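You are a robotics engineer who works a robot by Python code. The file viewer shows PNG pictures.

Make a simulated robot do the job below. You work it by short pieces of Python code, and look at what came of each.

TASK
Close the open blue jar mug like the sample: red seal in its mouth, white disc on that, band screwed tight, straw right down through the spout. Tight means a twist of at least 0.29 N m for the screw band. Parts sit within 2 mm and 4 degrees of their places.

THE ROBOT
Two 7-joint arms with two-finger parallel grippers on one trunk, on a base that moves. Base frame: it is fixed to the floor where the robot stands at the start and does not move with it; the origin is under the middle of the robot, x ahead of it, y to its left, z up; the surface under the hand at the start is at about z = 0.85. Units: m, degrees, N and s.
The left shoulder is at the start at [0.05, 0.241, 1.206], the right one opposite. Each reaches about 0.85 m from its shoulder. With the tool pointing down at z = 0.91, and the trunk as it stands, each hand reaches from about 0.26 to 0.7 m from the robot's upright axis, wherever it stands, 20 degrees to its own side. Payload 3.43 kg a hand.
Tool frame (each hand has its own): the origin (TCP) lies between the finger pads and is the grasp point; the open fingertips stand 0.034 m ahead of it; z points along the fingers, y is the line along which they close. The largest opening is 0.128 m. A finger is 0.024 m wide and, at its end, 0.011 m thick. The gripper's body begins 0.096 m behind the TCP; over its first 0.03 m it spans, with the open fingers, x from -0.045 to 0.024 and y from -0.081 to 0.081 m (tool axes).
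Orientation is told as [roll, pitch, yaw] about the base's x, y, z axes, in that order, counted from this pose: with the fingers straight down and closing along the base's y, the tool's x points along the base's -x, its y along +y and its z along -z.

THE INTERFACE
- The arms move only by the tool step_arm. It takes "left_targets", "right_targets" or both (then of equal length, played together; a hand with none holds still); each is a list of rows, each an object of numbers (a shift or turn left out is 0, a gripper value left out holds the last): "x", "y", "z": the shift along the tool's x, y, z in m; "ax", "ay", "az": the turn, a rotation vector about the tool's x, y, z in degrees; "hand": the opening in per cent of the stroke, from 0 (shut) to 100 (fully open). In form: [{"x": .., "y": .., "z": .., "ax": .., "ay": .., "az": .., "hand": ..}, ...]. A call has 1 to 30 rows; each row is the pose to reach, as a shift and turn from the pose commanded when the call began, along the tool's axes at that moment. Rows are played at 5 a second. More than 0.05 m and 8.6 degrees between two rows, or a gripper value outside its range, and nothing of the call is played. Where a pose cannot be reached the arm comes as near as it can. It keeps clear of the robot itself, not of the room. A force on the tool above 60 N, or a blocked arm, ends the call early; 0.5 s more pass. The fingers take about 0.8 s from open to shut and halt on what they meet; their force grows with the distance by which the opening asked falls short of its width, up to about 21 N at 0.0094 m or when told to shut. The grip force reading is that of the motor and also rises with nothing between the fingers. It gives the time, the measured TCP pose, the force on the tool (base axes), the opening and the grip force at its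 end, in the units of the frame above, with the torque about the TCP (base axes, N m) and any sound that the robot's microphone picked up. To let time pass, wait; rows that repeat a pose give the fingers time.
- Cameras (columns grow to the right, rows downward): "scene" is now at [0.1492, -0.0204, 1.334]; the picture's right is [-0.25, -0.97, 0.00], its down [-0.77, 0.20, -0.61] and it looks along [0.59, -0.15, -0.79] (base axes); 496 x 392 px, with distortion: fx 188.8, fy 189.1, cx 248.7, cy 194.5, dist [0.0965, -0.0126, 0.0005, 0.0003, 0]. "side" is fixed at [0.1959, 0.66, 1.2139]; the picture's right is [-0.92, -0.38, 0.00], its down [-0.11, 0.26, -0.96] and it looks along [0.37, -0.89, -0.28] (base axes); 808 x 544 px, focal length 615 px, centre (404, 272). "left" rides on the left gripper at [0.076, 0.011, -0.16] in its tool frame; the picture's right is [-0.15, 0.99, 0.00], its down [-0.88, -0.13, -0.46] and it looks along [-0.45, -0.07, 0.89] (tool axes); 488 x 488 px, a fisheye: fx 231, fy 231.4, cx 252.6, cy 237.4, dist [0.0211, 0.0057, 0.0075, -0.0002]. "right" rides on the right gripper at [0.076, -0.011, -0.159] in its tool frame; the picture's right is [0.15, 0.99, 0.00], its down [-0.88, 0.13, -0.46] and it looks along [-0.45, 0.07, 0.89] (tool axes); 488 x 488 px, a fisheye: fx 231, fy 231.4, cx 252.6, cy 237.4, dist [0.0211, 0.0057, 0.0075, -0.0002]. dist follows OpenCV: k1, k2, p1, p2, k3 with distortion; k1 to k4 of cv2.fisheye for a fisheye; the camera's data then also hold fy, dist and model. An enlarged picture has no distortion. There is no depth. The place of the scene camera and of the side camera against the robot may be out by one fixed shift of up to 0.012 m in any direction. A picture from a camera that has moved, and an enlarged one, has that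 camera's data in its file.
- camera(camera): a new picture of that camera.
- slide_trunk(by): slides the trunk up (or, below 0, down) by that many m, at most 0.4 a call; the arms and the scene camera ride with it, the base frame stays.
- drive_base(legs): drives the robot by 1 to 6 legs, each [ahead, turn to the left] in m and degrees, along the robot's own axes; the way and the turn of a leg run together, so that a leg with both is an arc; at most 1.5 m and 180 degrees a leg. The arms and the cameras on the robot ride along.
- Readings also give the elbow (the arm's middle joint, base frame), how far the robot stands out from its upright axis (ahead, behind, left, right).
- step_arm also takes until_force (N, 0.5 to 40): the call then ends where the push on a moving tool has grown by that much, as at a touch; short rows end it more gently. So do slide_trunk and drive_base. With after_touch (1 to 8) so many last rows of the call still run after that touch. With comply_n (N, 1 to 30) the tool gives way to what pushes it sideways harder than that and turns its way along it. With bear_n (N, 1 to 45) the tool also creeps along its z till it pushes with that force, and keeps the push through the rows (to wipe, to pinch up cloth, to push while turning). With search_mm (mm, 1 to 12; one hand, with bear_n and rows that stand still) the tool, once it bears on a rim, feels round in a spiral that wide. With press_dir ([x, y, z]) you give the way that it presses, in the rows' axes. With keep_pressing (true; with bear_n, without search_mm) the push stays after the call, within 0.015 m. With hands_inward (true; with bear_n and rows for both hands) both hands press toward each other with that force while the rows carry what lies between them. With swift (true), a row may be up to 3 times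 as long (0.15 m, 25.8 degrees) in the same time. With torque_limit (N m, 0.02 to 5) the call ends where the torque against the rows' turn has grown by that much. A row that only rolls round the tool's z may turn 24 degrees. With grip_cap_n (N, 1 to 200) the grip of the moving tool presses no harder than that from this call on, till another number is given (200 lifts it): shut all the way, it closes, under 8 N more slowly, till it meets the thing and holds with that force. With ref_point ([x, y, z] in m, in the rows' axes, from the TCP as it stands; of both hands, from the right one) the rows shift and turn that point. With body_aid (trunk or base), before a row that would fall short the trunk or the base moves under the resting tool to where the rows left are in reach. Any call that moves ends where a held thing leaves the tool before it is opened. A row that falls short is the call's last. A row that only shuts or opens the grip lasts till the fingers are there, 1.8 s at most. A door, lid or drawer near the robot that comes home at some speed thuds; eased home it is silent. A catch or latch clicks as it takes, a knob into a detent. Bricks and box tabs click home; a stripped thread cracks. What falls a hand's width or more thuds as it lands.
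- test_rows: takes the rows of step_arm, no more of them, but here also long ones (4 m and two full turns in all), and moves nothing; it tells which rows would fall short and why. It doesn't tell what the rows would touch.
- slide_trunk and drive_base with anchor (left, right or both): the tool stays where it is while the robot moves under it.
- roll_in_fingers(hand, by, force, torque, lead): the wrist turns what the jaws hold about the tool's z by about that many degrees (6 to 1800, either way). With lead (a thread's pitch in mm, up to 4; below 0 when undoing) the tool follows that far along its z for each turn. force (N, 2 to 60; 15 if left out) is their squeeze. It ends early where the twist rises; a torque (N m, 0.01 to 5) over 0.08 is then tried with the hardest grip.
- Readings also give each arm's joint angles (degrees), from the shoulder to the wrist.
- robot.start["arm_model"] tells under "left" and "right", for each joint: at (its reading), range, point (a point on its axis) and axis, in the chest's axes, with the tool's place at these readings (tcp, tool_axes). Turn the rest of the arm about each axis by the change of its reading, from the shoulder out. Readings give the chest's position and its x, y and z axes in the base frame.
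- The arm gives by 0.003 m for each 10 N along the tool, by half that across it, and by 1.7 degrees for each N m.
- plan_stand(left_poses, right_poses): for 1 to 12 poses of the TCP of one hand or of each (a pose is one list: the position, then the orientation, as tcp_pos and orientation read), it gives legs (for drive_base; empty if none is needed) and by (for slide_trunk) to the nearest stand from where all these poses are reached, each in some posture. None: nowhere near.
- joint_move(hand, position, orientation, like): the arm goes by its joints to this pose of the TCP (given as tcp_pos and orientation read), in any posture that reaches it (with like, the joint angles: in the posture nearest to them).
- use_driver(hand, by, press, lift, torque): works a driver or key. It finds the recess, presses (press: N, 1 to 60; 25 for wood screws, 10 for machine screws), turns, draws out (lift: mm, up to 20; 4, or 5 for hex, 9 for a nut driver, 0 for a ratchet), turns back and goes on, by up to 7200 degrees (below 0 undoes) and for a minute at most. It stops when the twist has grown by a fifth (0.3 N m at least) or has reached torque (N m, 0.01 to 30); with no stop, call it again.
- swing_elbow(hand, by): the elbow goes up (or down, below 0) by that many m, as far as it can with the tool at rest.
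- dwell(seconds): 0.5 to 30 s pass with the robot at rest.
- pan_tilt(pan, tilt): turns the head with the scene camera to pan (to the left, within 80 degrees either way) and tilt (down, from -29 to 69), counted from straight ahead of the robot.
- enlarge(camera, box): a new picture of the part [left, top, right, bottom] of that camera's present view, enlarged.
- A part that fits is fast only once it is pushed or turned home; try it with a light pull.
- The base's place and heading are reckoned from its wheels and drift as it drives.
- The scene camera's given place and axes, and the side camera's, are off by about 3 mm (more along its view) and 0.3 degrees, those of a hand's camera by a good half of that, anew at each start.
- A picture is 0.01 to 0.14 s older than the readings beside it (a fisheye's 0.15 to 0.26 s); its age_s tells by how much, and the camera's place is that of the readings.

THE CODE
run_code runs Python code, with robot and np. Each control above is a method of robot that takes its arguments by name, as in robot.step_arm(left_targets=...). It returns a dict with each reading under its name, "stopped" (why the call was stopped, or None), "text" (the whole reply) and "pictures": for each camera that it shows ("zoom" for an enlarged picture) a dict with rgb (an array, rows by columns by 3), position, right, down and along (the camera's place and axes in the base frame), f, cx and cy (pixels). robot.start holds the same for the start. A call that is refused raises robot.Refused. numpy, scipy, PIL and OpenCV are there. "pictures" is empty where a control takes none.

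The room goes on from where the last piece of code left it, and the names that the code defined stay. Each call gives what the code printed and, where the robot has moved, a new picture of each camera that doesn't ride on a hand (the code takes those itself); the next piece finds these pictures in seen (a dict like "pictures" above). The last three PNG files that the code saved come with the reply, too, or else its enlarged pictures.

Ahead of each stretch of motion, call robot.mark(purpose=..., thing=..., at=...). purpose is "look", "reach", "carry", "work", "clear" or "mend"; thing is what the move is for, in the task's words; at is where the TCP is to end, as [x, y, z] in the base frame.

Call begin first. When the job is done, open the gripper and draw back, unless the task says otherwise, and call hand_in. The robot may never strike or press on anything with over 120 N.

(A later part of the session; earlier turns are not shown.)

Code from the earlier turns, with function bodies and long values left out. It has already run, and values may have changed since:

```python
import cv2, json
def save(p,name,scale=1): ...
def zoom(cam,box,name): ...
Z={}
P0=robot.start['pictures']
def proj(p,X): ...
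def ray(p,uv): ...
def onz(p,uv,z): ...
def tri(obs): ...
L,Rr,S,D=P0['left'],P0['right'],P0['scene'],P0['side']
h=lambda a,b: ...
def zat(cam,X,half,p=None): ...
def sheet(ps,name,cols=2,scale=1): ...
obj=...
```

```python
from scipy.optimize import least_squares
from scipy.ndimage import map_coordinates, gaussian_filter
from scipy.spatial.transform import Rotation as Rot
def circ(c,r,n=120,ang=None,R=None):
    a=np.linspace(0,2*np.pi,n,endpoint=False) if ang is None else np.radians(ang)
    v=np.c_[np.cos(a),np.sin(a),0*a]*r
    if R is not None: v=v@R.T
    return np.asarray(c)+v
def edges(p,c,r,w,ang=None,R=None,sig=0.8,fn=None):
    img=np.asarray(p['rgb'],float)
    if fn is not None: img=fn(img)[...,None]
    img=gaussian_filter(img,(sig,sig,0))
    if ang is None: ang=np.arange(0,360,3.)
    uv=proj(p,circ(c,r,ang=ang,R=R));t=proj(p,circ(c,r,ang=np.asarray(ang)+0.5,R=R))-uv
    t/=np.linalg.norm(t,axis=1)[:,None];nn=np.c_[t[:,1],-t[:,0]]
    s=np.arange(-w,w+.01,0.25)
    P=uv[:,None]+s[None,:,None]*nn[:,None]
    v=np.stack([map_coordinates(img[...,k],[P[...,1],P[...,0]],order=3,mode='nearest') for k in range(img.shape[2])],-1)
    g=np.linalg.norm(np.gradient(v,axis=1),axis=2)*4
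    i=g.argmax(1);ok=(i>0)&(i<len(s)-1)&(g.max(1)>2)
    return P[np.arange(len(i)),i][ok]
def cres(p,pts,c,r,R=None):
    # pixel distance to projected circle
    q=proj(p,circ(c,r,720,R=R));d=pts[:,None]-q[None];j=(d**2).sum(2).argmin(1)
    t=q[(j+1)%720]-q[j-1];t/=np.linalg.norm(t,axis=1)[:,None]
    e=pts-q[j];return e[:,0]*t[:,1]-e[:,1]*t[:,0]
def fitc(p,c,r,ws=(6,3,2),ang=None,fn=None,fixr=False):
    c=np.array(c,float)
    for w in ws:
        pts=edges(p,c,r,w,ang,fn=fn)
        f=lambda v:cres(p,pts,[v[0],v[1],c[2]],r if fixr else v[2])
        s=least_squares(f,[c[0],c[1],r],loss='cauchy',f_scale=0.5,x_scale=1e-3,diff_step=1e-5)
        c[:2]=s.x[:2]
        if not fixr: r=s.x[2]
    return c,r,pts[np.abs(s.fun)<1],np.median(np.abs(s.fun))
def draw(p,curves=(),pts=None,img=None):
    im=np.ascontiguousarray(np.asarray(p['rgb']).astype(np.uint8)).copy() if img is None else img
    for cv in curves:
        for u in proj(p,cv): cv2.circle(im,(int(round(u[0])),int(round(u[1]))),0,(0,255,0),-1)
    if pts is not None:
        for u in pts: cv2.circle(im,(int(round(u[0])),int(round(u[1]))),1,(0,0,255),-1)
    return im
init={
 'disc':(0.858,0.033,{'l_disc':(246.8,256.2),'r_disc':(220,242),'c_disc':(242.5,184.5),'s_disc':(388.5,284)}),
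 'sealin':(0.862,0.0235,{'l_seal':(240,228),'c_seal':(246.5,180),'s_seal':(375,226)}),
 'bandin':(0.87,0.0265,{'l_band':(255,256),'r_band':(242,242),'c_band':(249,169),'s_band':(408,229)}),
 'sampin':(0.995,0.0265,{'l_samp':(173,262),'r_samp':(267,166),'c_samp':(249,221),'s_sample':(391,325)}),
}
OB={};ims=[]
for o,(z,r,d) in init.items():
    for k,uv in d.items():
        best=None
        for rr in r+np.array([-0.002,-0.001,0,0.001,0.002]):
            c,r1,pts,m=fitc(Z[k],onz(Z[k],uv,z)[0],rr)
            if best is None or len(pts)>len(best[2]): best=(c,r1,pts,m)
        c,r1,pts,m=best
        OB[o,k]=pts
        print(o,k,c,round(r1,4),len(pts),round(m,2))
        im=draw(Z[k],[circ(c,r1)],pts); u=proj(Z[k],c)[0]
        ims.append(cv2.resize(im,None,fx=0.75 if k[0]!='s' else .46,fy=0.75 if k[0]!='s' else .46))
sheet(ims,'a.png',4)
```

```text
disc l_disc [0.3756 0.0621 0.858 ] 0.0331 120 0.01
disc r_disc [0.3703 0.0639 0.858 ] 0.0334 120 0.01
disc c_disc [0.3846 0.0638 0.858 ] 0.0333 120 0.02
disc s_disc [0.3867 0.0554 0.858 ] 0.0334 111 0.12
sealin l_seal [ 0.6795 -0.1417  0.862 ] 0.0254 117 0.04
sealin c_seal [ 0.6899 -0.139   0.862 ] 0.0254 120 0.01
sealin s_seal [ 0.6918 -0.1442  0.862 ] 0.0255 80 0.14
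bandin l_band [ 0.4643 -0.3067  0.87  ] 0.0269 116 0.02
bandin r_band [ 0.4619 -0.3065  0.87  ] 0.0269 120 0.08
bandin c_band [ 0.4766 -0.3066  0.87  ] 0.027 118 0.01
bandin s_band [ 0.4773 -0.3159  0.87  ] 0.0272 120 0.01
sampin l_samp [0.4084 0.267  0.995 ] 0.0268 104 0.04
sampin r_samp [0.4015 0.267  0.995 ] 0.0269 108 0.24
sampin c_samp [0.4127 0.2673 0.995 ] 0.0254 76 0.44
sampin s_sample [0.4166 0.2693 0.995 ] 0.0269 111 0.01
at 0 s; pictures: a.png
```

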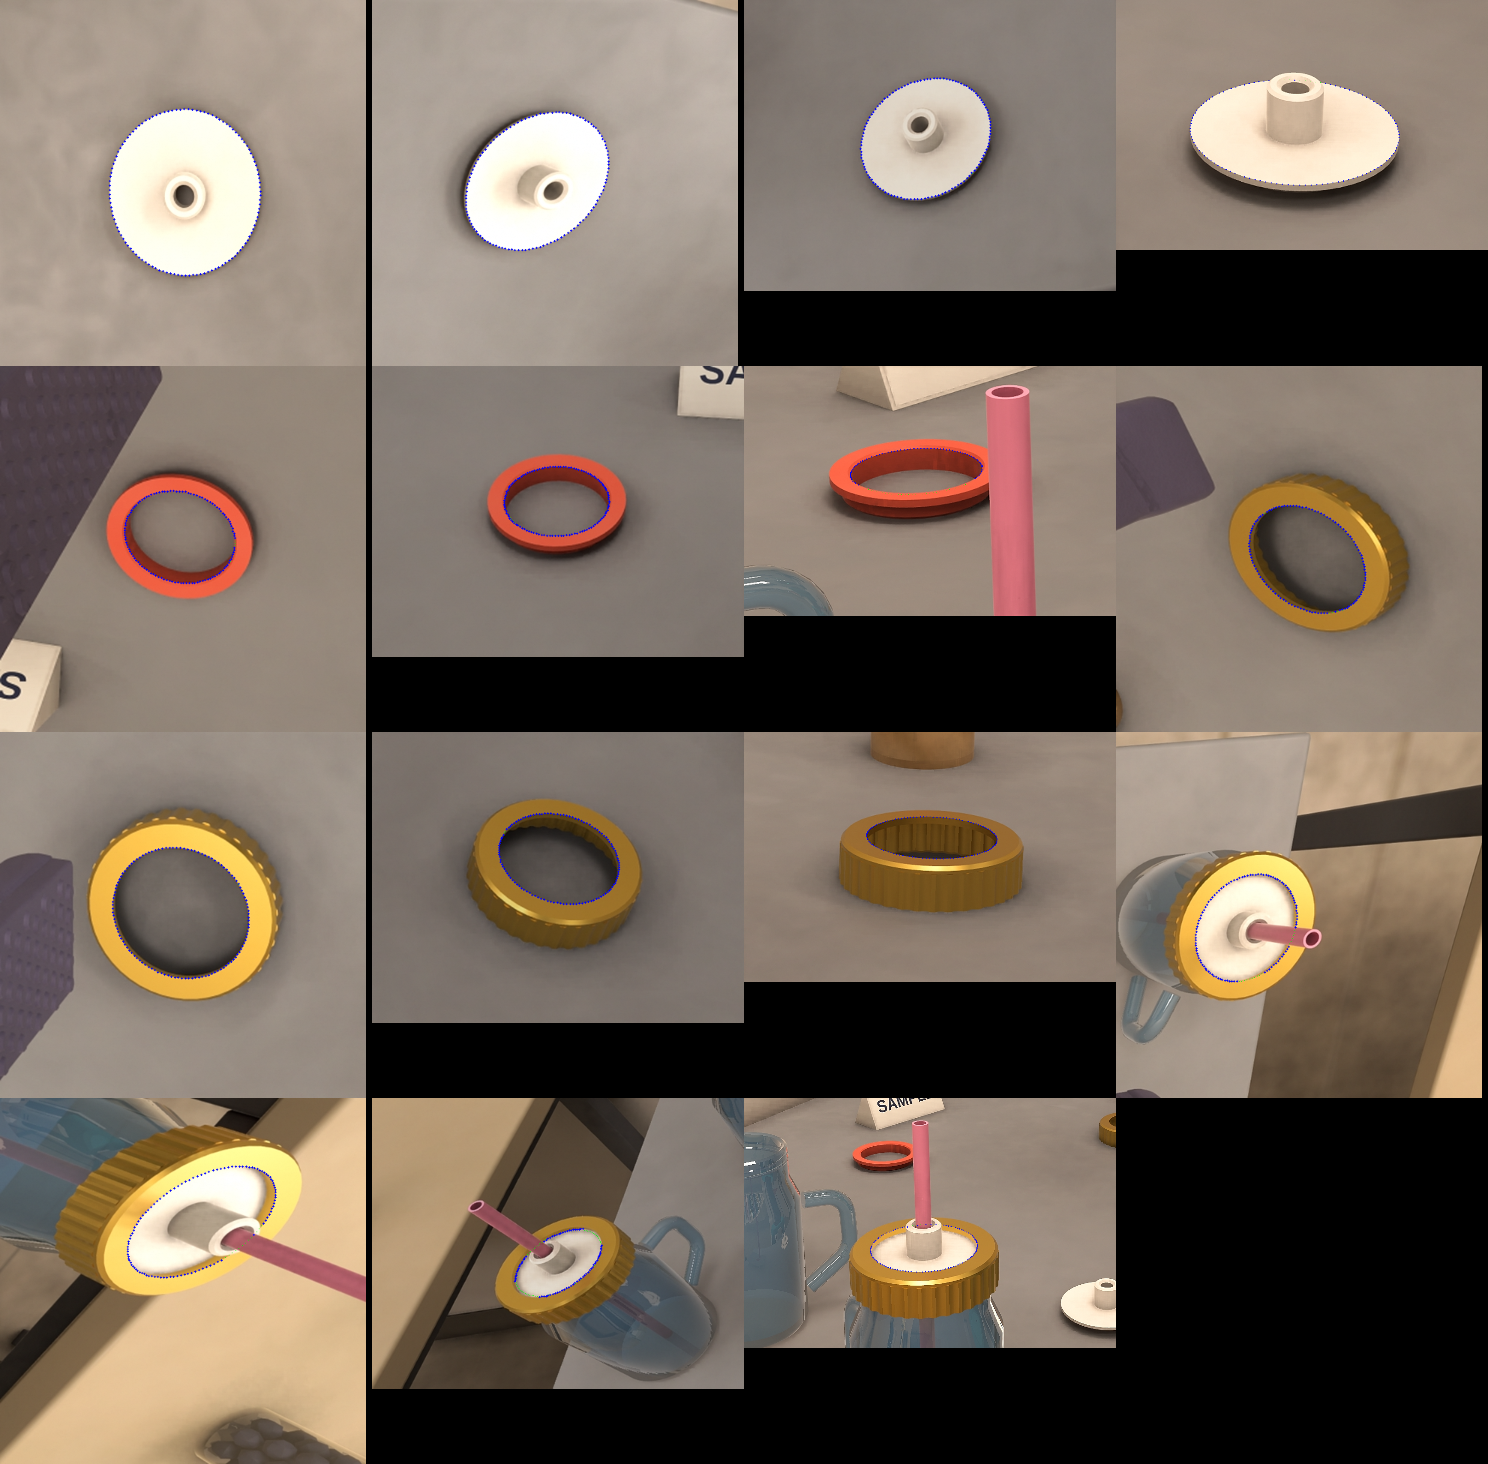

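```python
R0=np.diag([-1.,1,-1])
def oriR(o): return Rot.from_euler('xyz',o,degrees=True).as_matrix()@R0
def Rori(R): return Rot.from_matrix(R@R0).as_euler('xyz',degrees=True)
def pose(st,h): return np.array(st[h+'_tcp_pos'],float),oriR(st[h+'_orientation'])
st0=robot.start
def tipbox(st,h,s):
    p,R=pose(st,h);w=st[h+'_grip_width']/2
    c=np.array([[-.012,s*w,.034],[.012,s*w,.034],[.012,s*(w+.011),.034],[-.012,s*(w+.011),.034]])
    out=[]
    for i in range(4): out+=list(np.linspace(c[i],c[(i+1)%4],20))
    for i in range(2): out+=list(np.linspace(c[i],c[i]-[0,0,.034],20))
    return p+np.array(out)@R.T
ims={'a':[],'b':[],'c':[]}
for cam,k,hs,n in (('left','l',['left'],'a'),('right','r',['right'],'a'),('side','s',['left','right'],'b'),('scene','c',['left','right'],'c')):
    for hd in hs:
        for s in (-1,1):
            tb=tipbox(st0,hd,s)
            z=zat(cam,tb[:80].mean(0),0.03,P0[cam]);Z[f'{k}_tip_{hd}{s}']=z
            ims[n].append(draw(z,[tb]))
for n in ims: sheet(ims[n],n+'.png',2)
for hd in ('left','right'):
    p,R=pose(st0,hd);c=P0[hd]
    print(hd,R.T@(c['position']-p),R.T@c['right'],R.T@c['down'],R.T@c['along'])
```

```text
left [ 0.0774  0.0108 -0.1595] [-0.1495  0.9887 -0.0005] [-0.8799 -0.1333 -0.4561] [-0.4509 -0.0678  0.89  ]
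right [ 0.078  -0.0101 -0.1589] [0.1457 0.9893 0.0001] [-0.8803  0.1297 -0.4563] [-0.4514  0.0664  0.8898]
at 0 s; pictures: a.png, b.png, c.png
```

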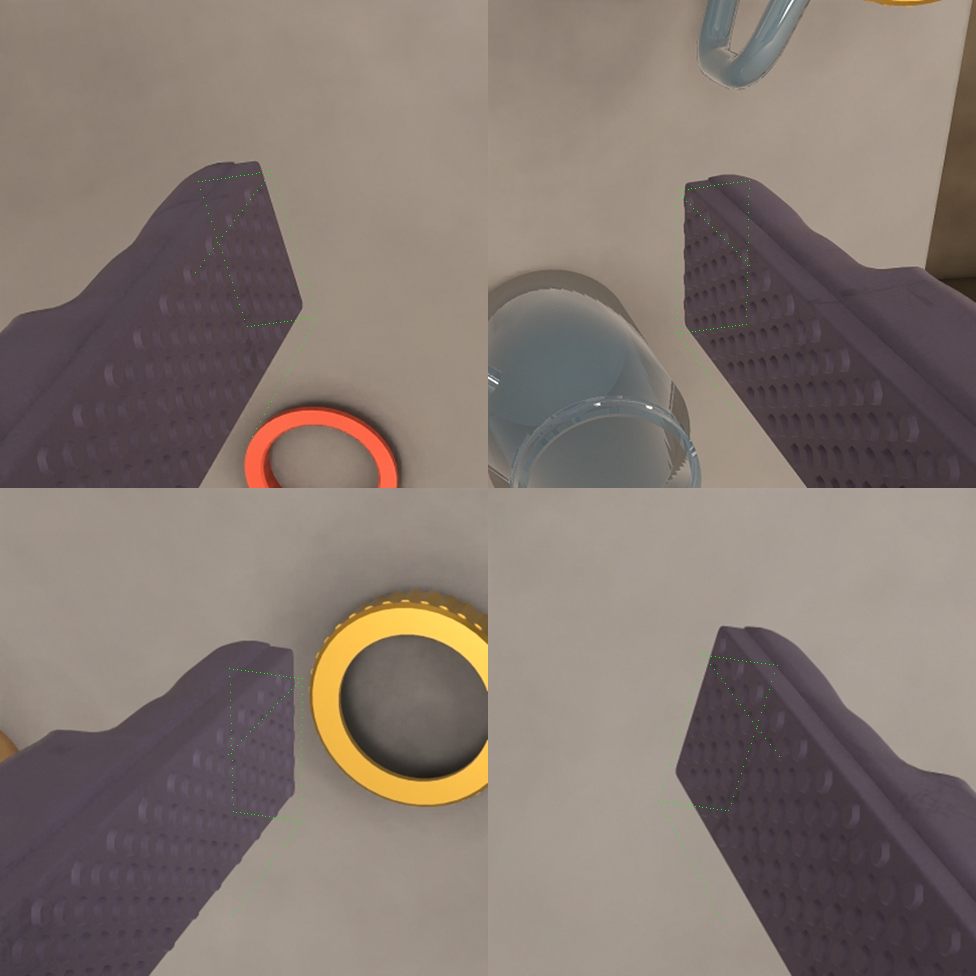

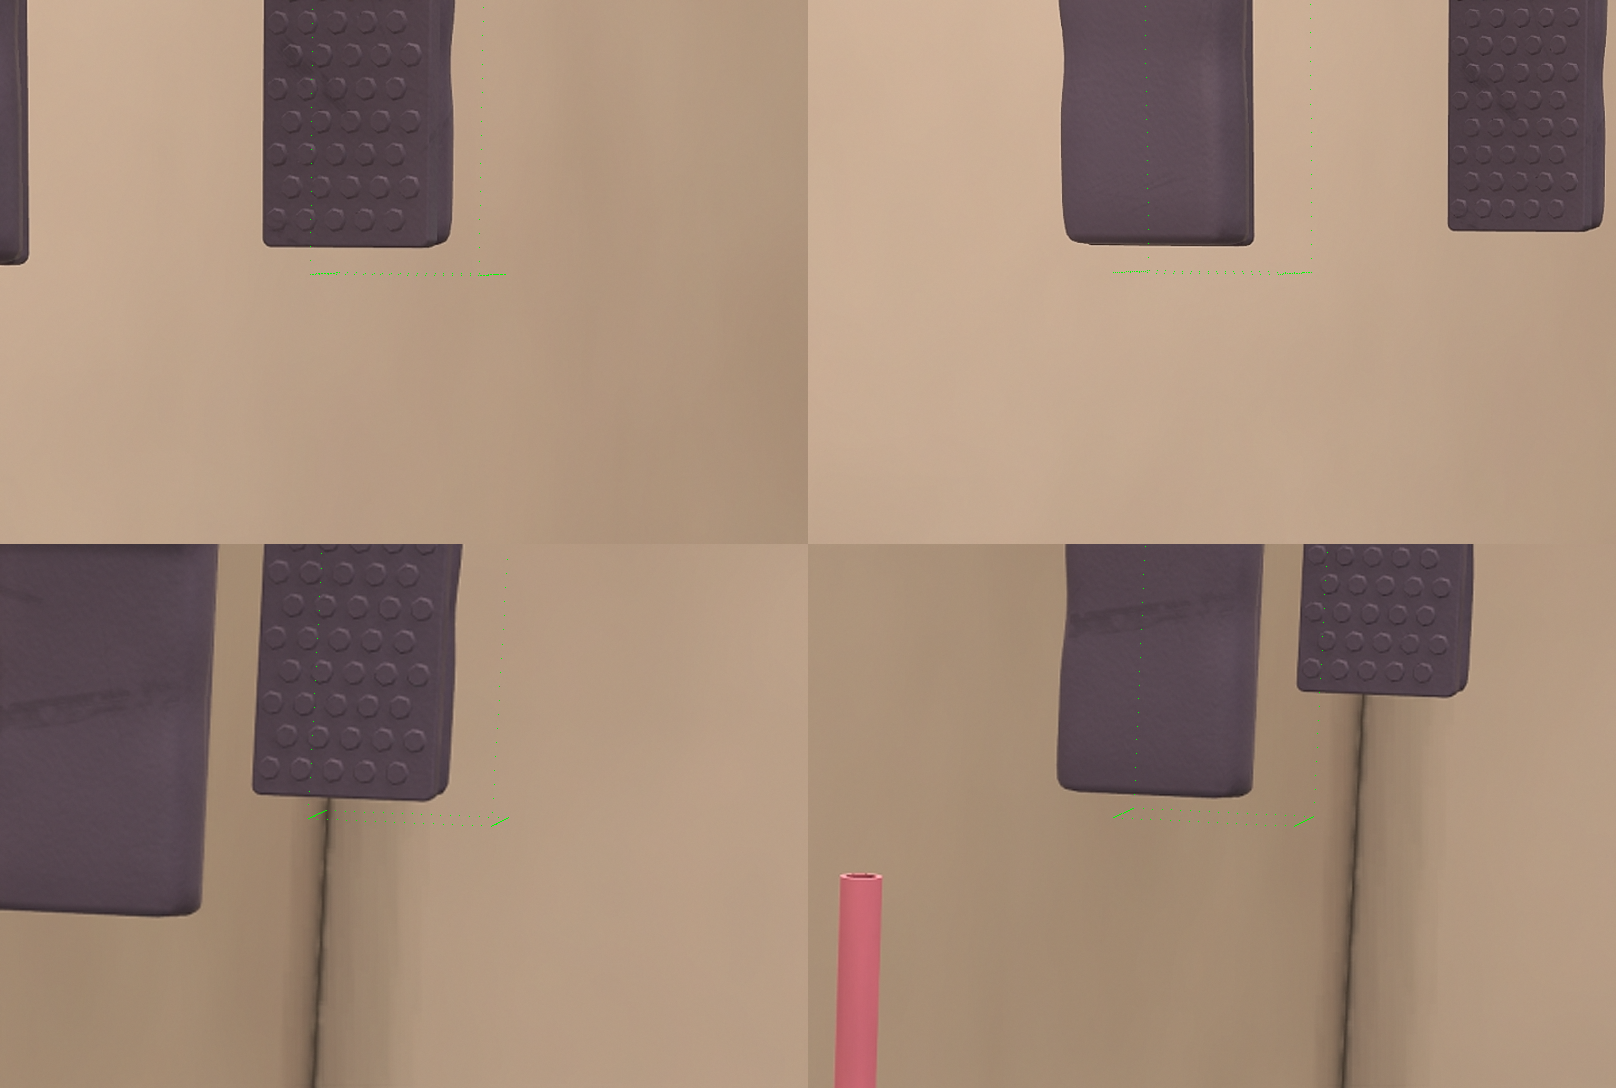

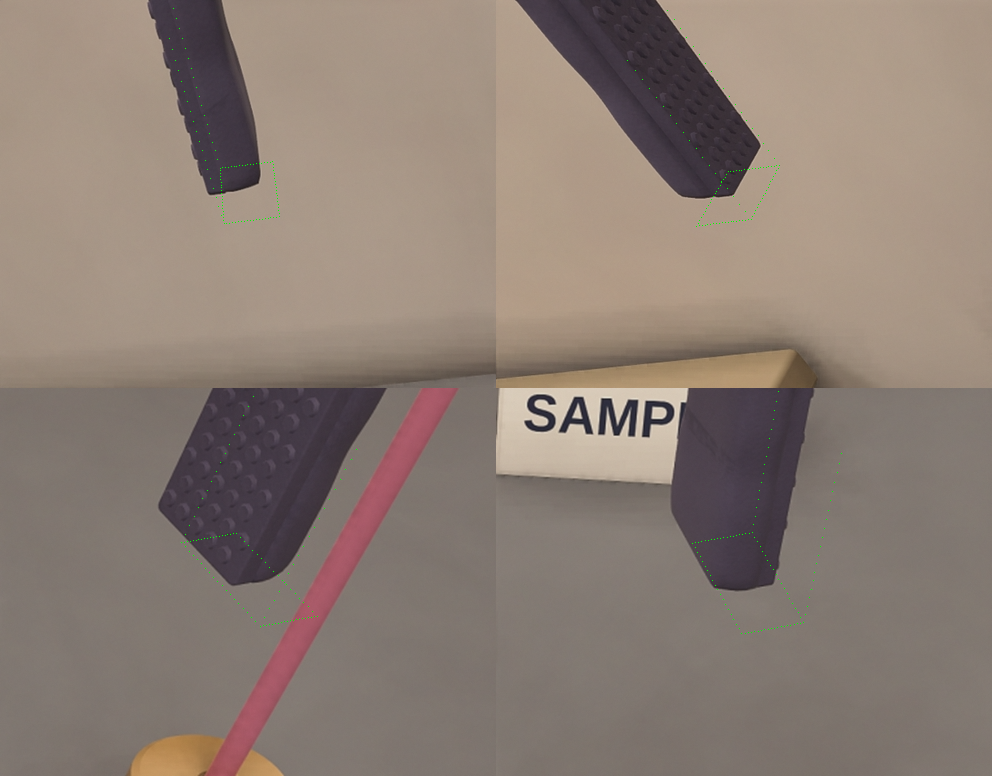

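```python
TIP=[('l_tip_left-1','left',1,-1,(259,161)),('l_tip_left-1','left',-1,-1,(303.5,307)),
('l_tip_left1','left',1,1,(198,183)),('l_tip_left1','left',-1,1,(197,328)),
('r_tip_right-1','right',1,-1,(293,161)),('r_tip_right-1','right',-1,-1,(294,308)),
('r_tip_right1','right',1,1,(233,138)),('r_tip_right1','right',-1,1,(187,285)),
('s_tip_left-1','left',-1,-1,(263,246)),('s_tip_left-1','left',1,-1,(428,247)),('s_tip_left1','left',1,1,(446,246)),
('s_tip_right-1','right',-1,-1,(252,250)),('s_tip_right-1','right',1,-1,(431,256)),('s_tip_right1','right',1,1,(444,250)),
('c_tip_left1','left',-1,1,(265,146)),('c_tip_left1','left',1,1,(238,196)),('c_tip_left-1','left',1,-1,(209,195)),
('c_tip_right-1','right',-1,-1,(157,119)),('c_tip_right-1','right',1,-1,(233,198)),('c_tip_right1','right',1,1,(278,197))]
PT={'stop':[('l_stop',(263.5,220.5)),('c_stop',(254,183)),('s_straw',(409,35))],
    'sstop':[('l_samp',(262,274)),('c_samp',(139,144)),('s_sample',(383.5,54))]}
CEN={}
for (o,k),pts in OB.items():
    z,r,d=init[o]
    c0=onz(Z[k],d[k],z)[0]
    s=least_squares(lambda v:cres(Z[k],pts,[v[0],v[1],z],v[2]),[c0[0],c0[1],r],x_scale=1e-3,diff_step=1e-5)
    c=np.array([s.x[0],s.x[1],z]);dist=np.linalg.norm(c-Z[k]['position'])
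    if k!='c_samp': CEN[o,k]=(proj(Z[k],c)[0],s.x[2]/dist)
def corr(p,v):
    # v: shift and turn in the camera's own axes
    q=dict(p);A=np.c_[p['right'],p['down'],p['along']]
    q['position']=p['position']+A@v[:3];B=A@Rot.from_rotvec(v[3:6]).as_matrix()
    q['right'],q['down'],q['along']=B.T;return q
def angres(p,uv,X):
    d=ray(p,uv)[0];e=X-p['position'];dist=np.linalg.norm(e)
    a=np.cross(d,p['down']);a/=np.linalg.norm(a);b=np.cross(d,a)
    return np.array([e@a,e@b]),dist
names=['disc','sealin','bandin','sampin','stop','sstop']
X0=np.array([[.375,.062,.858],[.68,-.14,.862],[.464,-.306,.87],[.408,.267,.995],[.52,-.467,1.06],[.41,.268,1.06]])
tcpm={'left':np.array([0.4345,0.0729,1.2343]),'right':np.array([0.3851,-0.2137,1.1471])}
def unpack(v):
    return {k:v[6*i:6*i+6] for i,k in enumerate('lrcs')},dict(zip(names,v[24:42].reshape(6,3))),dict(zip(names,v[42:46])),v[46:49],v[49:55].reshape(2,3)
def resid(v):
    C,X,rad,fg,dt=unpack(v);out=[]
    for k,hd,sx,sy,uv in TIP:
        P=tcpm[hd]+dt[int(hd=='right')]+R0@np.array([sx*(.012+fg[0]),sy*(.064+fg[1]),.034+fg[2]])
        e,dist=angres(corr(Z[k],C[k[0]]),uv,P);out+=list(e/0.0003)
    for o,l in PT.items():
        for k,uv in l:
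            e,dist=angres(corr(Z[k],C[k[0]]),uv,X[o]);out+=list(e/0.0003)
    for (o,k),(uv,ra) in CEN.items():
        e,dist=angres(corr(Z[k],C[k[0]]),uv,X[o]);out+=list(e/0.0002);out.append((ra*dist-rad[o])/0.0001)
    for k in 'lr': out+=list(C[k][:3]/0.0015)+list(C[k][3:]/np.radians(.2))
    for k in 'cs': out+=list(C[k][:3]/0.008)+list(C[k][3:]/np.radians(.3))
    out+=list(fg/0.001)+list(dt.ravel()/0.0004)
    return np.array(out)
v0=np.r_[np.zeros(24),X0.ravel(),.033,.025,.027,.027,np.zeros(9)]
sol=least_squares(resid,v0,x_scale=1e-3,loss='soft_l1')
CAL,XX,rad,fg,dt=unpack(sol.x)
sd=np.sqrt(np.diag(np.linalg.inv(sol.jac.T@sol.jac)))
for k in CAL: print(k,CAL[k][:3]*1000,np.degrees(CAL[k][3:]))
print(XX,rad,fg,dt);print(unpack(sd)[1]);print(np.round(sol.fun,1))
```

```text
l [0.5318 1.0968 1.6315] [ 0.0172  0.01   -0.2413]
r [-0.0177  3.4484  4.2247] [-0.1445 -0.1888  0.1492]
c [ 3.1745  6.2636 -1.4899] [-0.0023  0.032   0.2376]
s [ 7.4725  2.627  -1.2931] [-0.0736 -0.0271 -0.0014]
{'disc': array([0.377 , 0.0617, 0.859 ]), 'sealin': array([ 0.6824, -0.1415,  0.86  ]), 'bandin': array([ 0.4672, -0.3067,  0.8699]), 'sampin': array([0.4094, 0.2678, 0.9918]), 'stop': array([ 0.523 , -0.4793,  1.0545]), 'sstop': array([0.4092, 0.2676, 1.0584])} {'disc': np.float64(0.03305954618284662), 'sealin': np.float64(0.02541819530759106), 'bandin': np.float64(0.02687741078726294), 'sampin': np.float64(0.026966472895221777)} [-0.0002  0.0009 -0.0007] [[-0.0002  0.      0.0002]
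 [-0.     -0.0001 -0.0001]]
{'disc': array([0.0007, 0.0005, 0.0015]), 'sealin': array([0.001 , 0.0007, 0.0016]), 'bandin': array([0.0007, 0.0008, 0.0015]), 'sampin': array([0.0007, 0.0008, 0.0014]), 'stop': array([0.0008, 0.0013, 0.0014]), 'sstop': array([0.0006, 0.0008, 0.0013])}
[ 0.   0.  -0.4  0.   0.5 -0.2  0.1  1.1  0.2 -0.7  0.3  0.9  0.   0.2
 -0.1 -0.3  0.3 -0.1  0.4 -0.1  0.1  0.2  0.   0.3 -0.3 -0.2  0.2  0.2
 -0.4  1.1  0.7 -0.3 -0.2 -0.3  0.2  0.5  0.  -0.2  0.3 -0.5  0.1 -0.6
  0.3 -0.2 -0.5 -0.1  0.6 -0.7  0.8 -0.2 -0.3 -0.1  0.   0.2 -0.4 -0.3
  0.1  0.6 -0.3  0.3  0.2  0.2 -0.1 -0.4 -0.3  0.1  0.7 -0.3  0.  -0.3
  0.1  0.1 -0.3  0.2  0.1  0.1 -0.2 -0.2 -0.6 -0.2 -0.  -0.1  0.2 -0.1
  0.5 -0.5 -0.1 -0.3  0.4 -0.1  0.3 -0.4  0.  -0.   0.4  0.7  1.1  0.1
  0.1 -1.2 -0.   2.3  2.8 -0.7 -0.9  0.7  0.4  0.8 -0.2 -0.   0.1  0.8
  0.9  0.3 -0.2 -0.2 -0.1 -0.  -0.2  0.9 -0.7 -0.5  0.1  0.6 -0.1 -0.1
 -0.3]
at 0 s; pictures: none, as the robot has not moved
```

```python
K={'left':'l','right':'r','scene':'c','side':'s'}
ZC={k:corr(p,CAL[k[0]]) for k,p in Z.items()}
def rz(p,uv,cxy,mode='side',r=None):
    # silhouette point -> radius,z ; or near/far point on cylinder radius r -> z
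    d=ray(p,uv)[0];o=p['position'];e=np.array(cxy[:2])-o[:2];n=np.linalg.norm(d[:2]);u=d[:2]/n
    t=e@u;perp=abs(e[0]*u[1]-e[1]*u[0])
    if mode=='near': t-=np.sqrt(max(r*r-perp*perp,0))
    if mode=='far': t+=np.sqrt(max(r*r-perp*perp,0))
    return round(float(perp),4),round(float(o[2]+d[2]*t/n),4)
p=ZC['s_disc'];c=XX['disc']
print('disc edge top/bottom',rz(p,(400,402),c,'near',.033),rz(p,(400,415),c,'near',.033))
print('spout',rz(p,(327,280),c),rz(p,(448,280),c),rz(p,(390,182),c),'hole',rz(p,(359,191),c),rz(p,(421,191),c),'chamfer',rz(p,(349,184),c),rz(p,(431,184),c))
p=ZC['s_seal'];c=XX['sealin']
print('seal out',rz(p,(185,240),c),'flange',rz(p,(375,291),c,'near',.033),rz(p,(375,307),c,'near',.033),'plug',rz(p,(213,284),c),rz(p,(375,331),c,'near',.028),'inner',rz(p,(375,179),c,'far',.0254),rz(p,(375,225),c,'far',.025))
p=ZC['s_band'];c=XX['bandin']
print('band',rz(p,(208,260),c),rz(p,(607,260),c),rz(p,(408,391),c,'near',.038),rz(p,(408,308),c,'near',.038),'lip',rz(p,(408,185),c,'far',.027),rz(p,(408,200),c,'far',.027))
p=ZC['s_sample'];c=XX['sampin']
print('sample band',rz(p,(229,345),c),rz(p,(554,335),c),rz(p,(395,480),c,'near',.038),'spout top',rz(p,(390,275),c),rz(p,(353,320),c),rz(p,(391,353),c,'near',.009))
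print('jar',tri([(ZC['l_jar'],(270,304)),(ZC['c_jar'],(175,115)),(ZC['s_jar'],(321,77))]))
print('straw base',tri([(ZC['l_holder'],(230,251)),(ZC['r_holder'],(235,244)),(ZC['c_holder'],(264,159)),(ZC['s_straw'],(399,396))]))
ZC['s_jar2']=corr(zoom('side',[170,295,265,355],'a.png'),CAL['s'])
ZC['c_jar2']=corr(zoom('scene',[112,138,160,174],'b.png'),CAL['c'])
ZC['l_jar2']=corr(zoom('left',[287,222,333,268],'c.png'),CAL['l'])
save(ZC['c_jar2'],'b.png',2);save(ZC['l_jar2'],'c.png',2)
```

```text
disc edge top/bottom (0.0023, 0.8591) (0.0024, 0.857)
spout (0.0087, 0.8591) (0.0088, 0.86) (0.0001, 0.8753) hole (0.0044, 0.8737) (0.0046, 0.8741) chamfer (0.0058, 0.8748) (0.006, 0.8753)
seal out (0.0335, 0.8601) flange (0.0005, 0.8606) (0.0006, 0.8577) plug (0.029, 0.8513) (0.0008, 0.8512) inner (0.0004, 0.86) (0.0001, 0.8512)
band (0.0378, 0.8626) (0.038, 0.8656) (0.0011, 0.8511) (0.0006, 0.8674) lip (0.0001, 0.8697) (0.0, 0.8666)
sample band (0.0376, 0.9901) (0.0379, 0.9881) (0.0005, 0.9727) spout top (0.0001, 1.0042) (0.009, 0.9933) (0.0004, 0.9887)
jar (array([0.6049, 0.1717, 0.9828]), [np.float64(2.0), np.float64(0.5), np.float64(1.7)])
straw base (array([ 0.5227, -0.4782,  0.8905]), [np.float64(0.5), np.float64(0.3), np.float64(0.4), np.float64(0.3)])
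a.png (544, 808, 3) {'position': array([0.1959, 0.66  , 1.2139]), 'right': array([-0.9233, -0.384 ,  0.    ]), 'down': array([-0.1071,  0.2576, -0.9603]), 'along': array([ 0.3687, -0.8867, -0.279 ]), 'f': 5233.0, 'cx': 1990.2, 'cy': -178.8, 'age_s': 0.031}
b.png (388, 496, 3) {'position': array([ 0.1492, -0.0204,  1.334 ]), 'right': array([-0.2498, -0.9683,  0.    ]), 'down': array([-0.7692,  0.1985, -0.6074]), 'along': array([ 0.5881, -0.1517, -0.7944]), 'f': 2073.3, 'cx': 1441.2, 'cy': 603.6, 'age_s': 0.047}
c.png (488, 488, 3) {'position': array([0.3572, 0.0834, 1.3943]), 'right': array([0.1478, 0.989 , 0.0005]), 'down': array([ 0.8801, -0.1318,  0.4561]), 'along': array([ 0.451, -0.067, -0.89 ]), 'f': 1820.4, 'cx': -224.0, 'cy': 181.2, 'age_s': 0.205}
at 0 s; pictures: a.png, b.png, c.png
```

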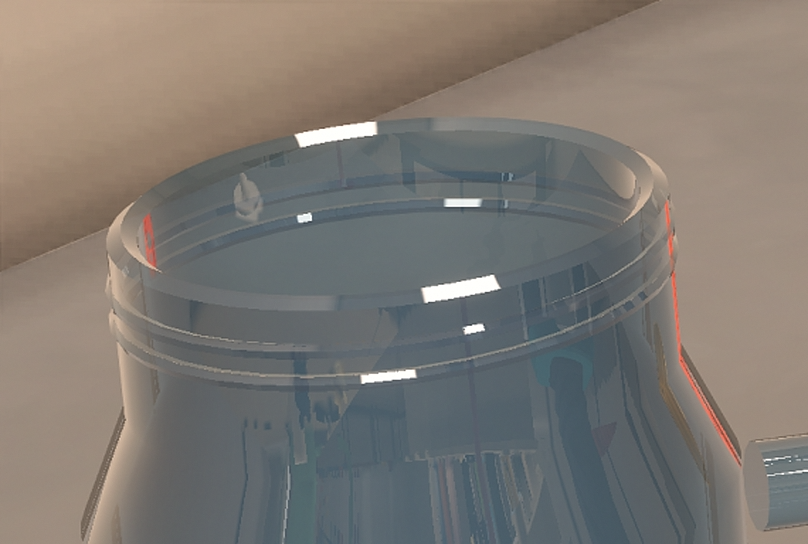

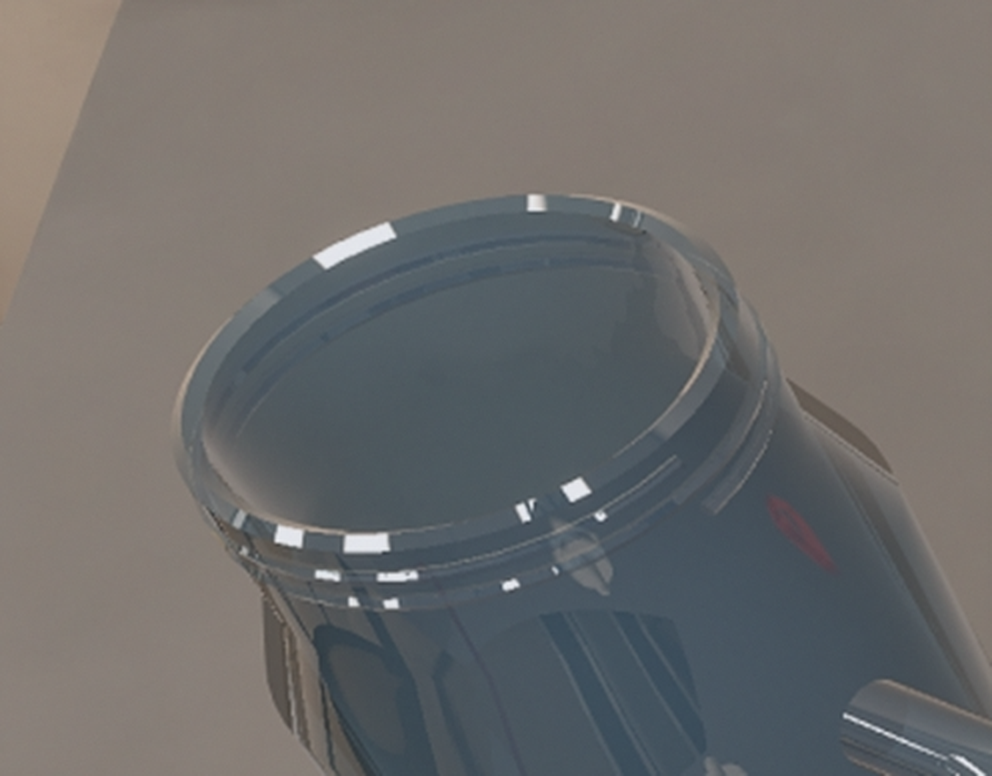

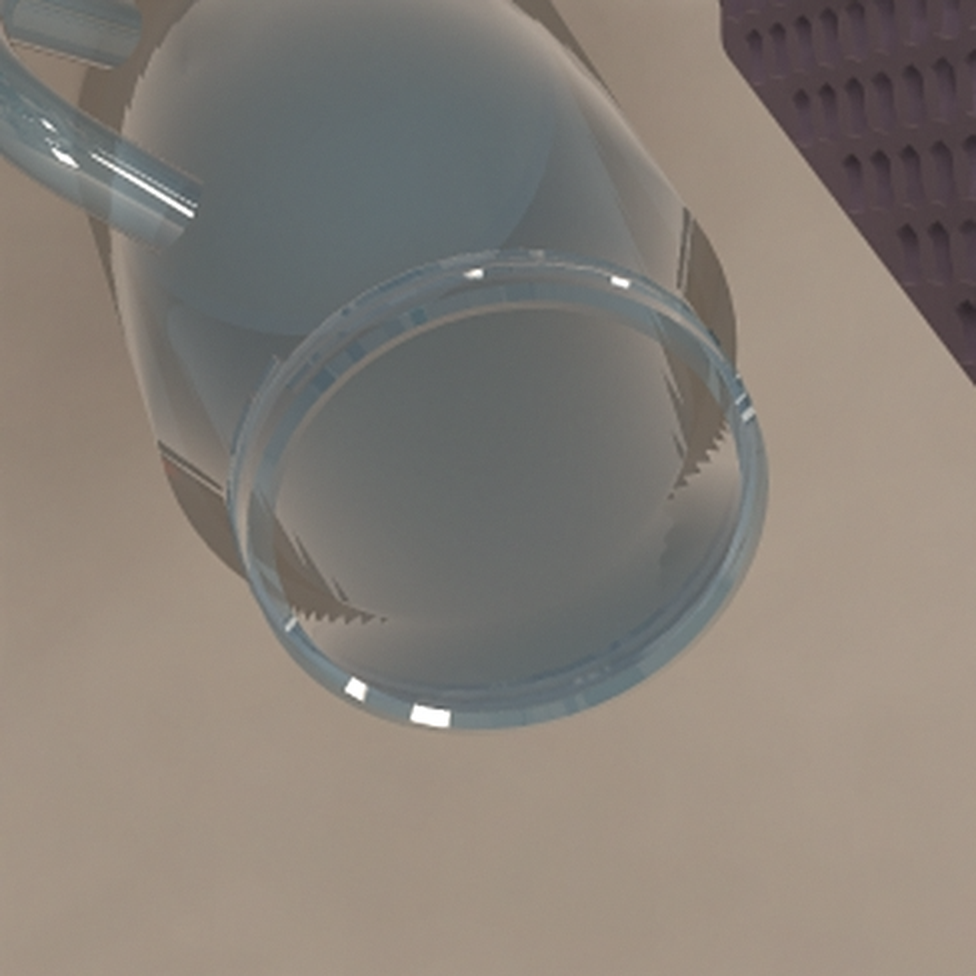

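```python
rp={'s_jar2':np.array([(295,134),(376,121),(450,117),(560,124),(421,289),(494,275),(335,296),(250,297),(121,232),(654,177)],float),
'c_jar2':np.array([(313,257),(390,223),(535,194),(615,202),(270,291),(345,535),(387,534),(290,527),(570,482),(520,504)])/2-.25,
'l_jar2':np.array([(430,725),(355,698),(600,706),(700,635),(288,630)])/2-.25}
s=least_squares(lambda v:np.concatenate([cres(ZC[k],q,v[:3],v[3])*(.65/ZC[k]['f'])*1000 for k,q in rp.items()]),[.605,.172,.983,.032],x_scale=1e-3,diff_step=1e-5)
print(s.x,np.round(s.fun,2));JAR=s.x[:3].copy()
p=ZC['s_jar2']
print('neck',rz(p,(106,245),JAR),rz(p,(669,190),JAR),'in',rz(p,(137,238),JAR),rz(p,(639,188),JAR),'thread',rz(p,(108,325),JAR),rz(p,(677,240),JAR),'neck base',rz(p,(123,405),JAR),rz(p,(682,345),JAR))
p=ZC['s_jar']
print('body',[rz(p,u,JAR) for u in [(199,205),(227,468),(466,172),(480,425)]],rz(p,(350,515),JAR,'near',.038))
print('handle root',tri([(ZC['l_jar'],(158,203)),(ZC['c_jar'],(280,205)),(ZC['s_jar'],(470,187))]))
print('handle low root',tri([(ZC['l_jar'],(138,139)),(ZC['c_jar'],(323,290)),(ZC['s_jar'],(483,374))]))
print('handle outer',tri([(ZC['l_jar'],(76,125)),(ZC['c_jar'],(358,283)),(ZC['s_jar'],(567,290))]))
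sheet([draw(ZC[k],[circ(JAR,s.x[3],300),circ(JAR-[0,0,.131],.040,200),circ(JAR-[0,0,.035],.040,200)]) for k in ('s_jar','s_jar2','c_jar','l_jar')],'a.png')
# table corners and wall
for uv in [(92,625),(238,268),(806,208)]: print(onz(corr(S,CAL['c']),h(*uv),.851))
print('sign',onz(corr(S,CAL['c']),h(518,286),.851))
```

```text
[0.6067 0.1717 0.9841 0.0318] [-0.06 -0.1  -0.04 -0.18 -0.02  0.01  0.03 -0.36  0.38 -0.35  0.09  0.21
 -0.12 -0.16  0.84 -0.03  0.01  0.13  0.09  0.09 -0.06 -0.06 -0.46 -0.56
  0.45]
neck (0.0332, 0.9831) (0.0338, 0.9825) in (0.0296, 0.9834) (0.0302, 0.9831) thread (0.034, 0.9727) (0.0344, 0.9758) neck base (0.0332, 0.962) (0.034, 0.9616)
body [(0.0395, 0.9465), (0.0398, 0.8549), (0.0415, 0.947), (0.0402, 0.8563)] (0.0036, 0.8518)
handle root (array([0.5787, 0.1388, 0.9378]), [np.float64(0.6), np.float64(0.5), np.float64(0.3)])
handle low root (array([0.5785, 0.1403, 0.871 ]), [np.float64(1.2), np.float64(0.3), np.float64(0.9)])
handle outer (array([0.5598, 0.1142, 0.8926]), [np.float64(0.8), np.float64(1.3), np.float64(0.6)])
[[0.312  0.3607 0.851 ]]
[[0.9254 0.3111 0.851 ]]
[[ 0.8203 -0.9238  0.851 ]]
sign [[ 0.7387 -0.2197  0.851 ]]
at 0 s; pictures: a.png
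```

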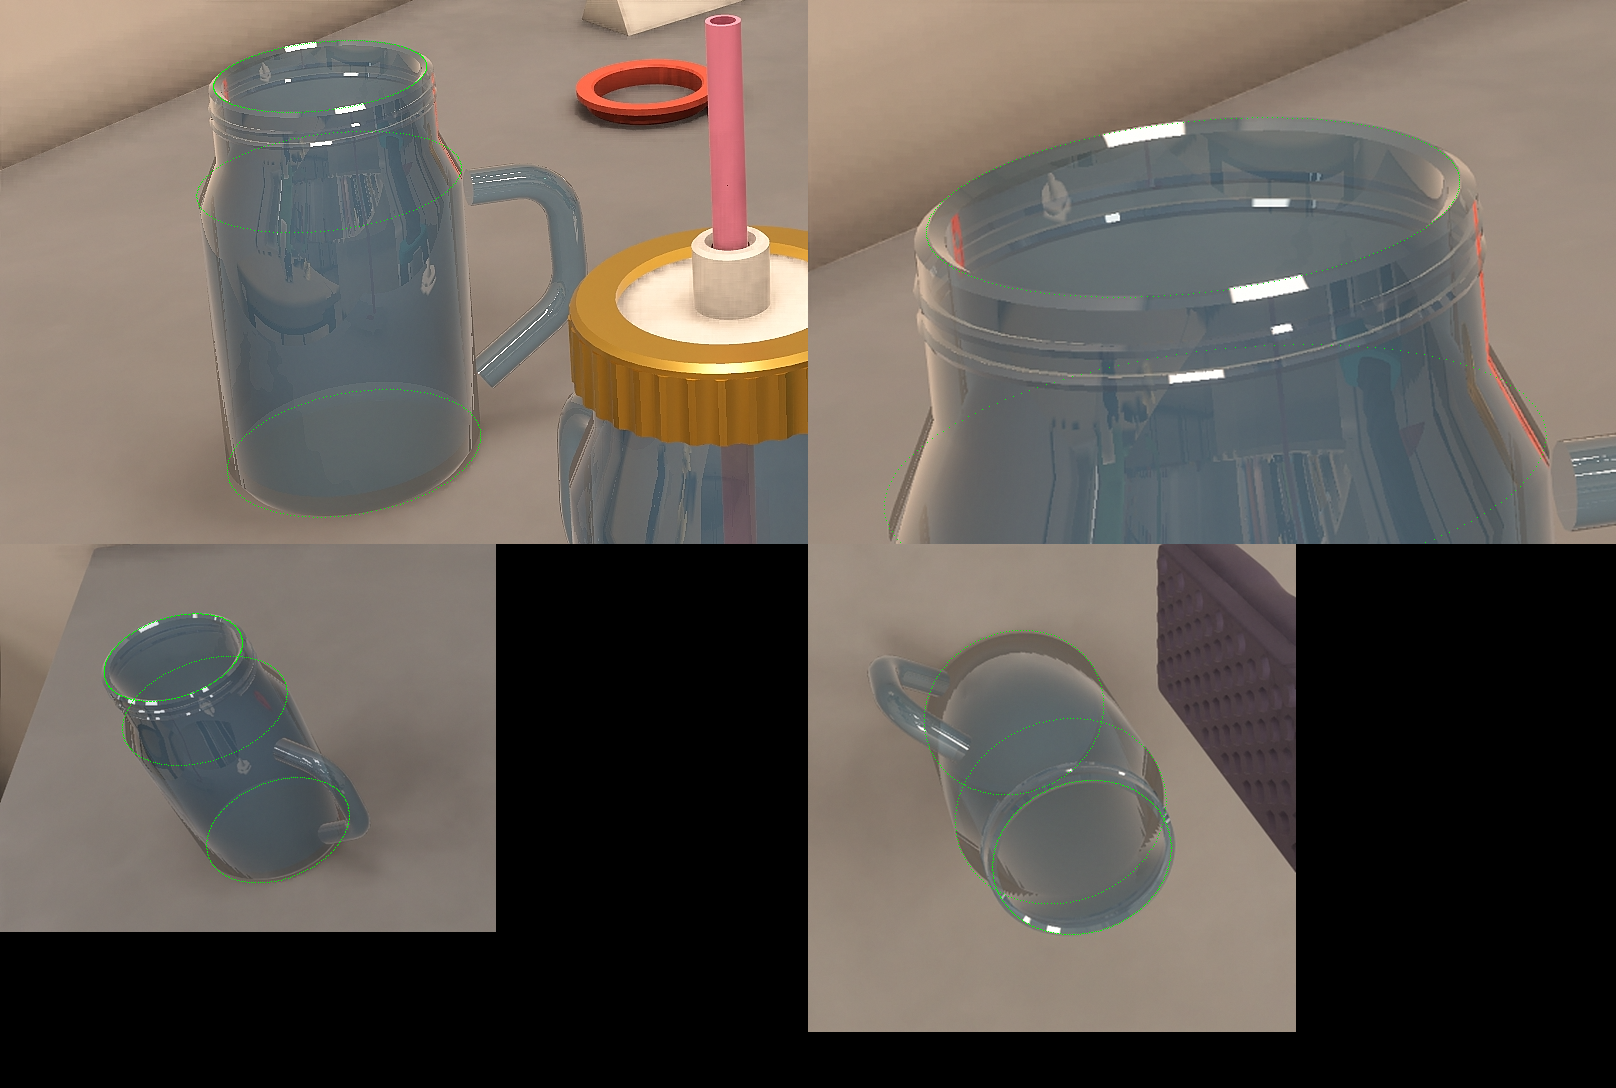

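```python
def sideR(yaw,tilt,camtop):
    y=np.radians(yaw);t=np.radians(tilt)
    z=np.array([np.cos(y)*np.cos(t),np.sin(y)*np.cos(t),-np.sin(t)])
    yy=np.array([-np.sin(y),np.cos(y),0])*(-1 if camtop else 1)
    return np.c_[np.cross(yy,z),yy,z]
RP=[[.6824,-.1415,.886,0,0,20],[.6065,.1717,1.01,0,0,40],[.6065,.1717,1.08,0,0,40],[.467,-.307,.886,0,0,0],[.523,-.479,1.04,0,0,0],[.6065,.1717,1.21,0,0,40]]
for ct in (0,1):
    LP=[[.377,.0617,.895,0,0,0],[.6065,.1717,1.02,0,0,0],[.6065,.1717,1.07,0,0,0],[.595,.165,.915]+list(Rori(sideR(35,25,ct)))]
    r=robot.plan_stand(left_poses=LP,right_poses=RP);print(r['text'])
print(robot.plan_stand(left_poses=LP,right_poses=RP[:5])['text'])
LC=corr(L,CAL['l']);RC=corr(Rr,CAL['r']);SC=corr(S,CAL['c']);DC=corr(D,CAL['s'])
print('wheels',onz(LC,[h(385,172),h(510,148),h(543,140),h(350,160)],0.1))
print('table edge',onz(SC,[h(92,625),h(300,575),h(500,540),h(700,505),h(980,466)],.851))
print('teal screws',tri([(LC,h(276,54)),(RC,h(765,59))]),tri([(LC,h(459,4)),(RC,h(928,146))]))
print('leg foot',onz(SC,[h(368,640),h(740,567)],0))
print('sample handle',onz(ZC['l_samp'],[(30,410)],.93))
zoom('left',[90,0,300,110],'a.png');zoom('side',[600,200,808,544],'b.png')
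```

```text
legs: [[0.0, 45.0], [0.1061, 0.0], [0.0, -30.0]]
by: 0.0
legs: [[0.0, 45.0], [0.1061, 0.0], [0.0, -30.0]]
by: 0.0
legs: [[0.0, 45.0], [0.1061, 0.0], [0.0, -30.0]]
by: 0.0
wheels [[ 0.071  -0.2003  0.1   ]
 [ 0.0686  0.1369  0.1   ]
 [ 0.057   0.2258  0.1   ]
 [ 0.0118 -0.2904  0.1   ]]
table edge [[ 0.312   0.3607  0.851 ]
 [ 0.2997  0.1685  0.851 ]
 [ 0.2748 -0.0588  0.851 ]
 [ 0.2553 -0.3146  0.851 ]
 [ 0.225  -0.6727  0.851 ]]
teal screws (array([ 0.1383, -0.0775,  1.0072]), [np.float64(0.1), np.float64(0.1)]) (array([0.1377, 0.0786, 1.0063]), [np.float64(0.3), np.float64(0.3)])
leg foot [[ 0.3504  0.3091  0.    ]
 [ 0.2547 -0.8358  0.    ]]
sample handle [[0.4768 0.2301 0.93  ]]
a.png (488, 488, 3) {'position': array([0.3572, 0.0834, 1.3943]), 'right': array([0.1478, 0.989 , 0.0005]), 'down': array([ 0.8801, -0.1318,  0.4561]), 'along': array([ 0.451, -0.067, -0.89 ]), 'f': 198.6, 'cx': 425.6, 'cy': 425.6, 'age_s': 0.205}
b.png (544, 808, 3) {'position': array([0.1959, 0.66  , 1.2139]), 'right': array([-0.9233, -0.384 ,  0.    ]), 'down': array([-0.1071,  0.2576, -0.9603]), 'along': array([ 0.3687, -0.8867, -0.279 ]), 'f': 973.0, 'cx': 169.1, 'cy': 113.9, 'age_s': 0.031}
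at 0 s; pictures: scene, side, a.png, b.png
```

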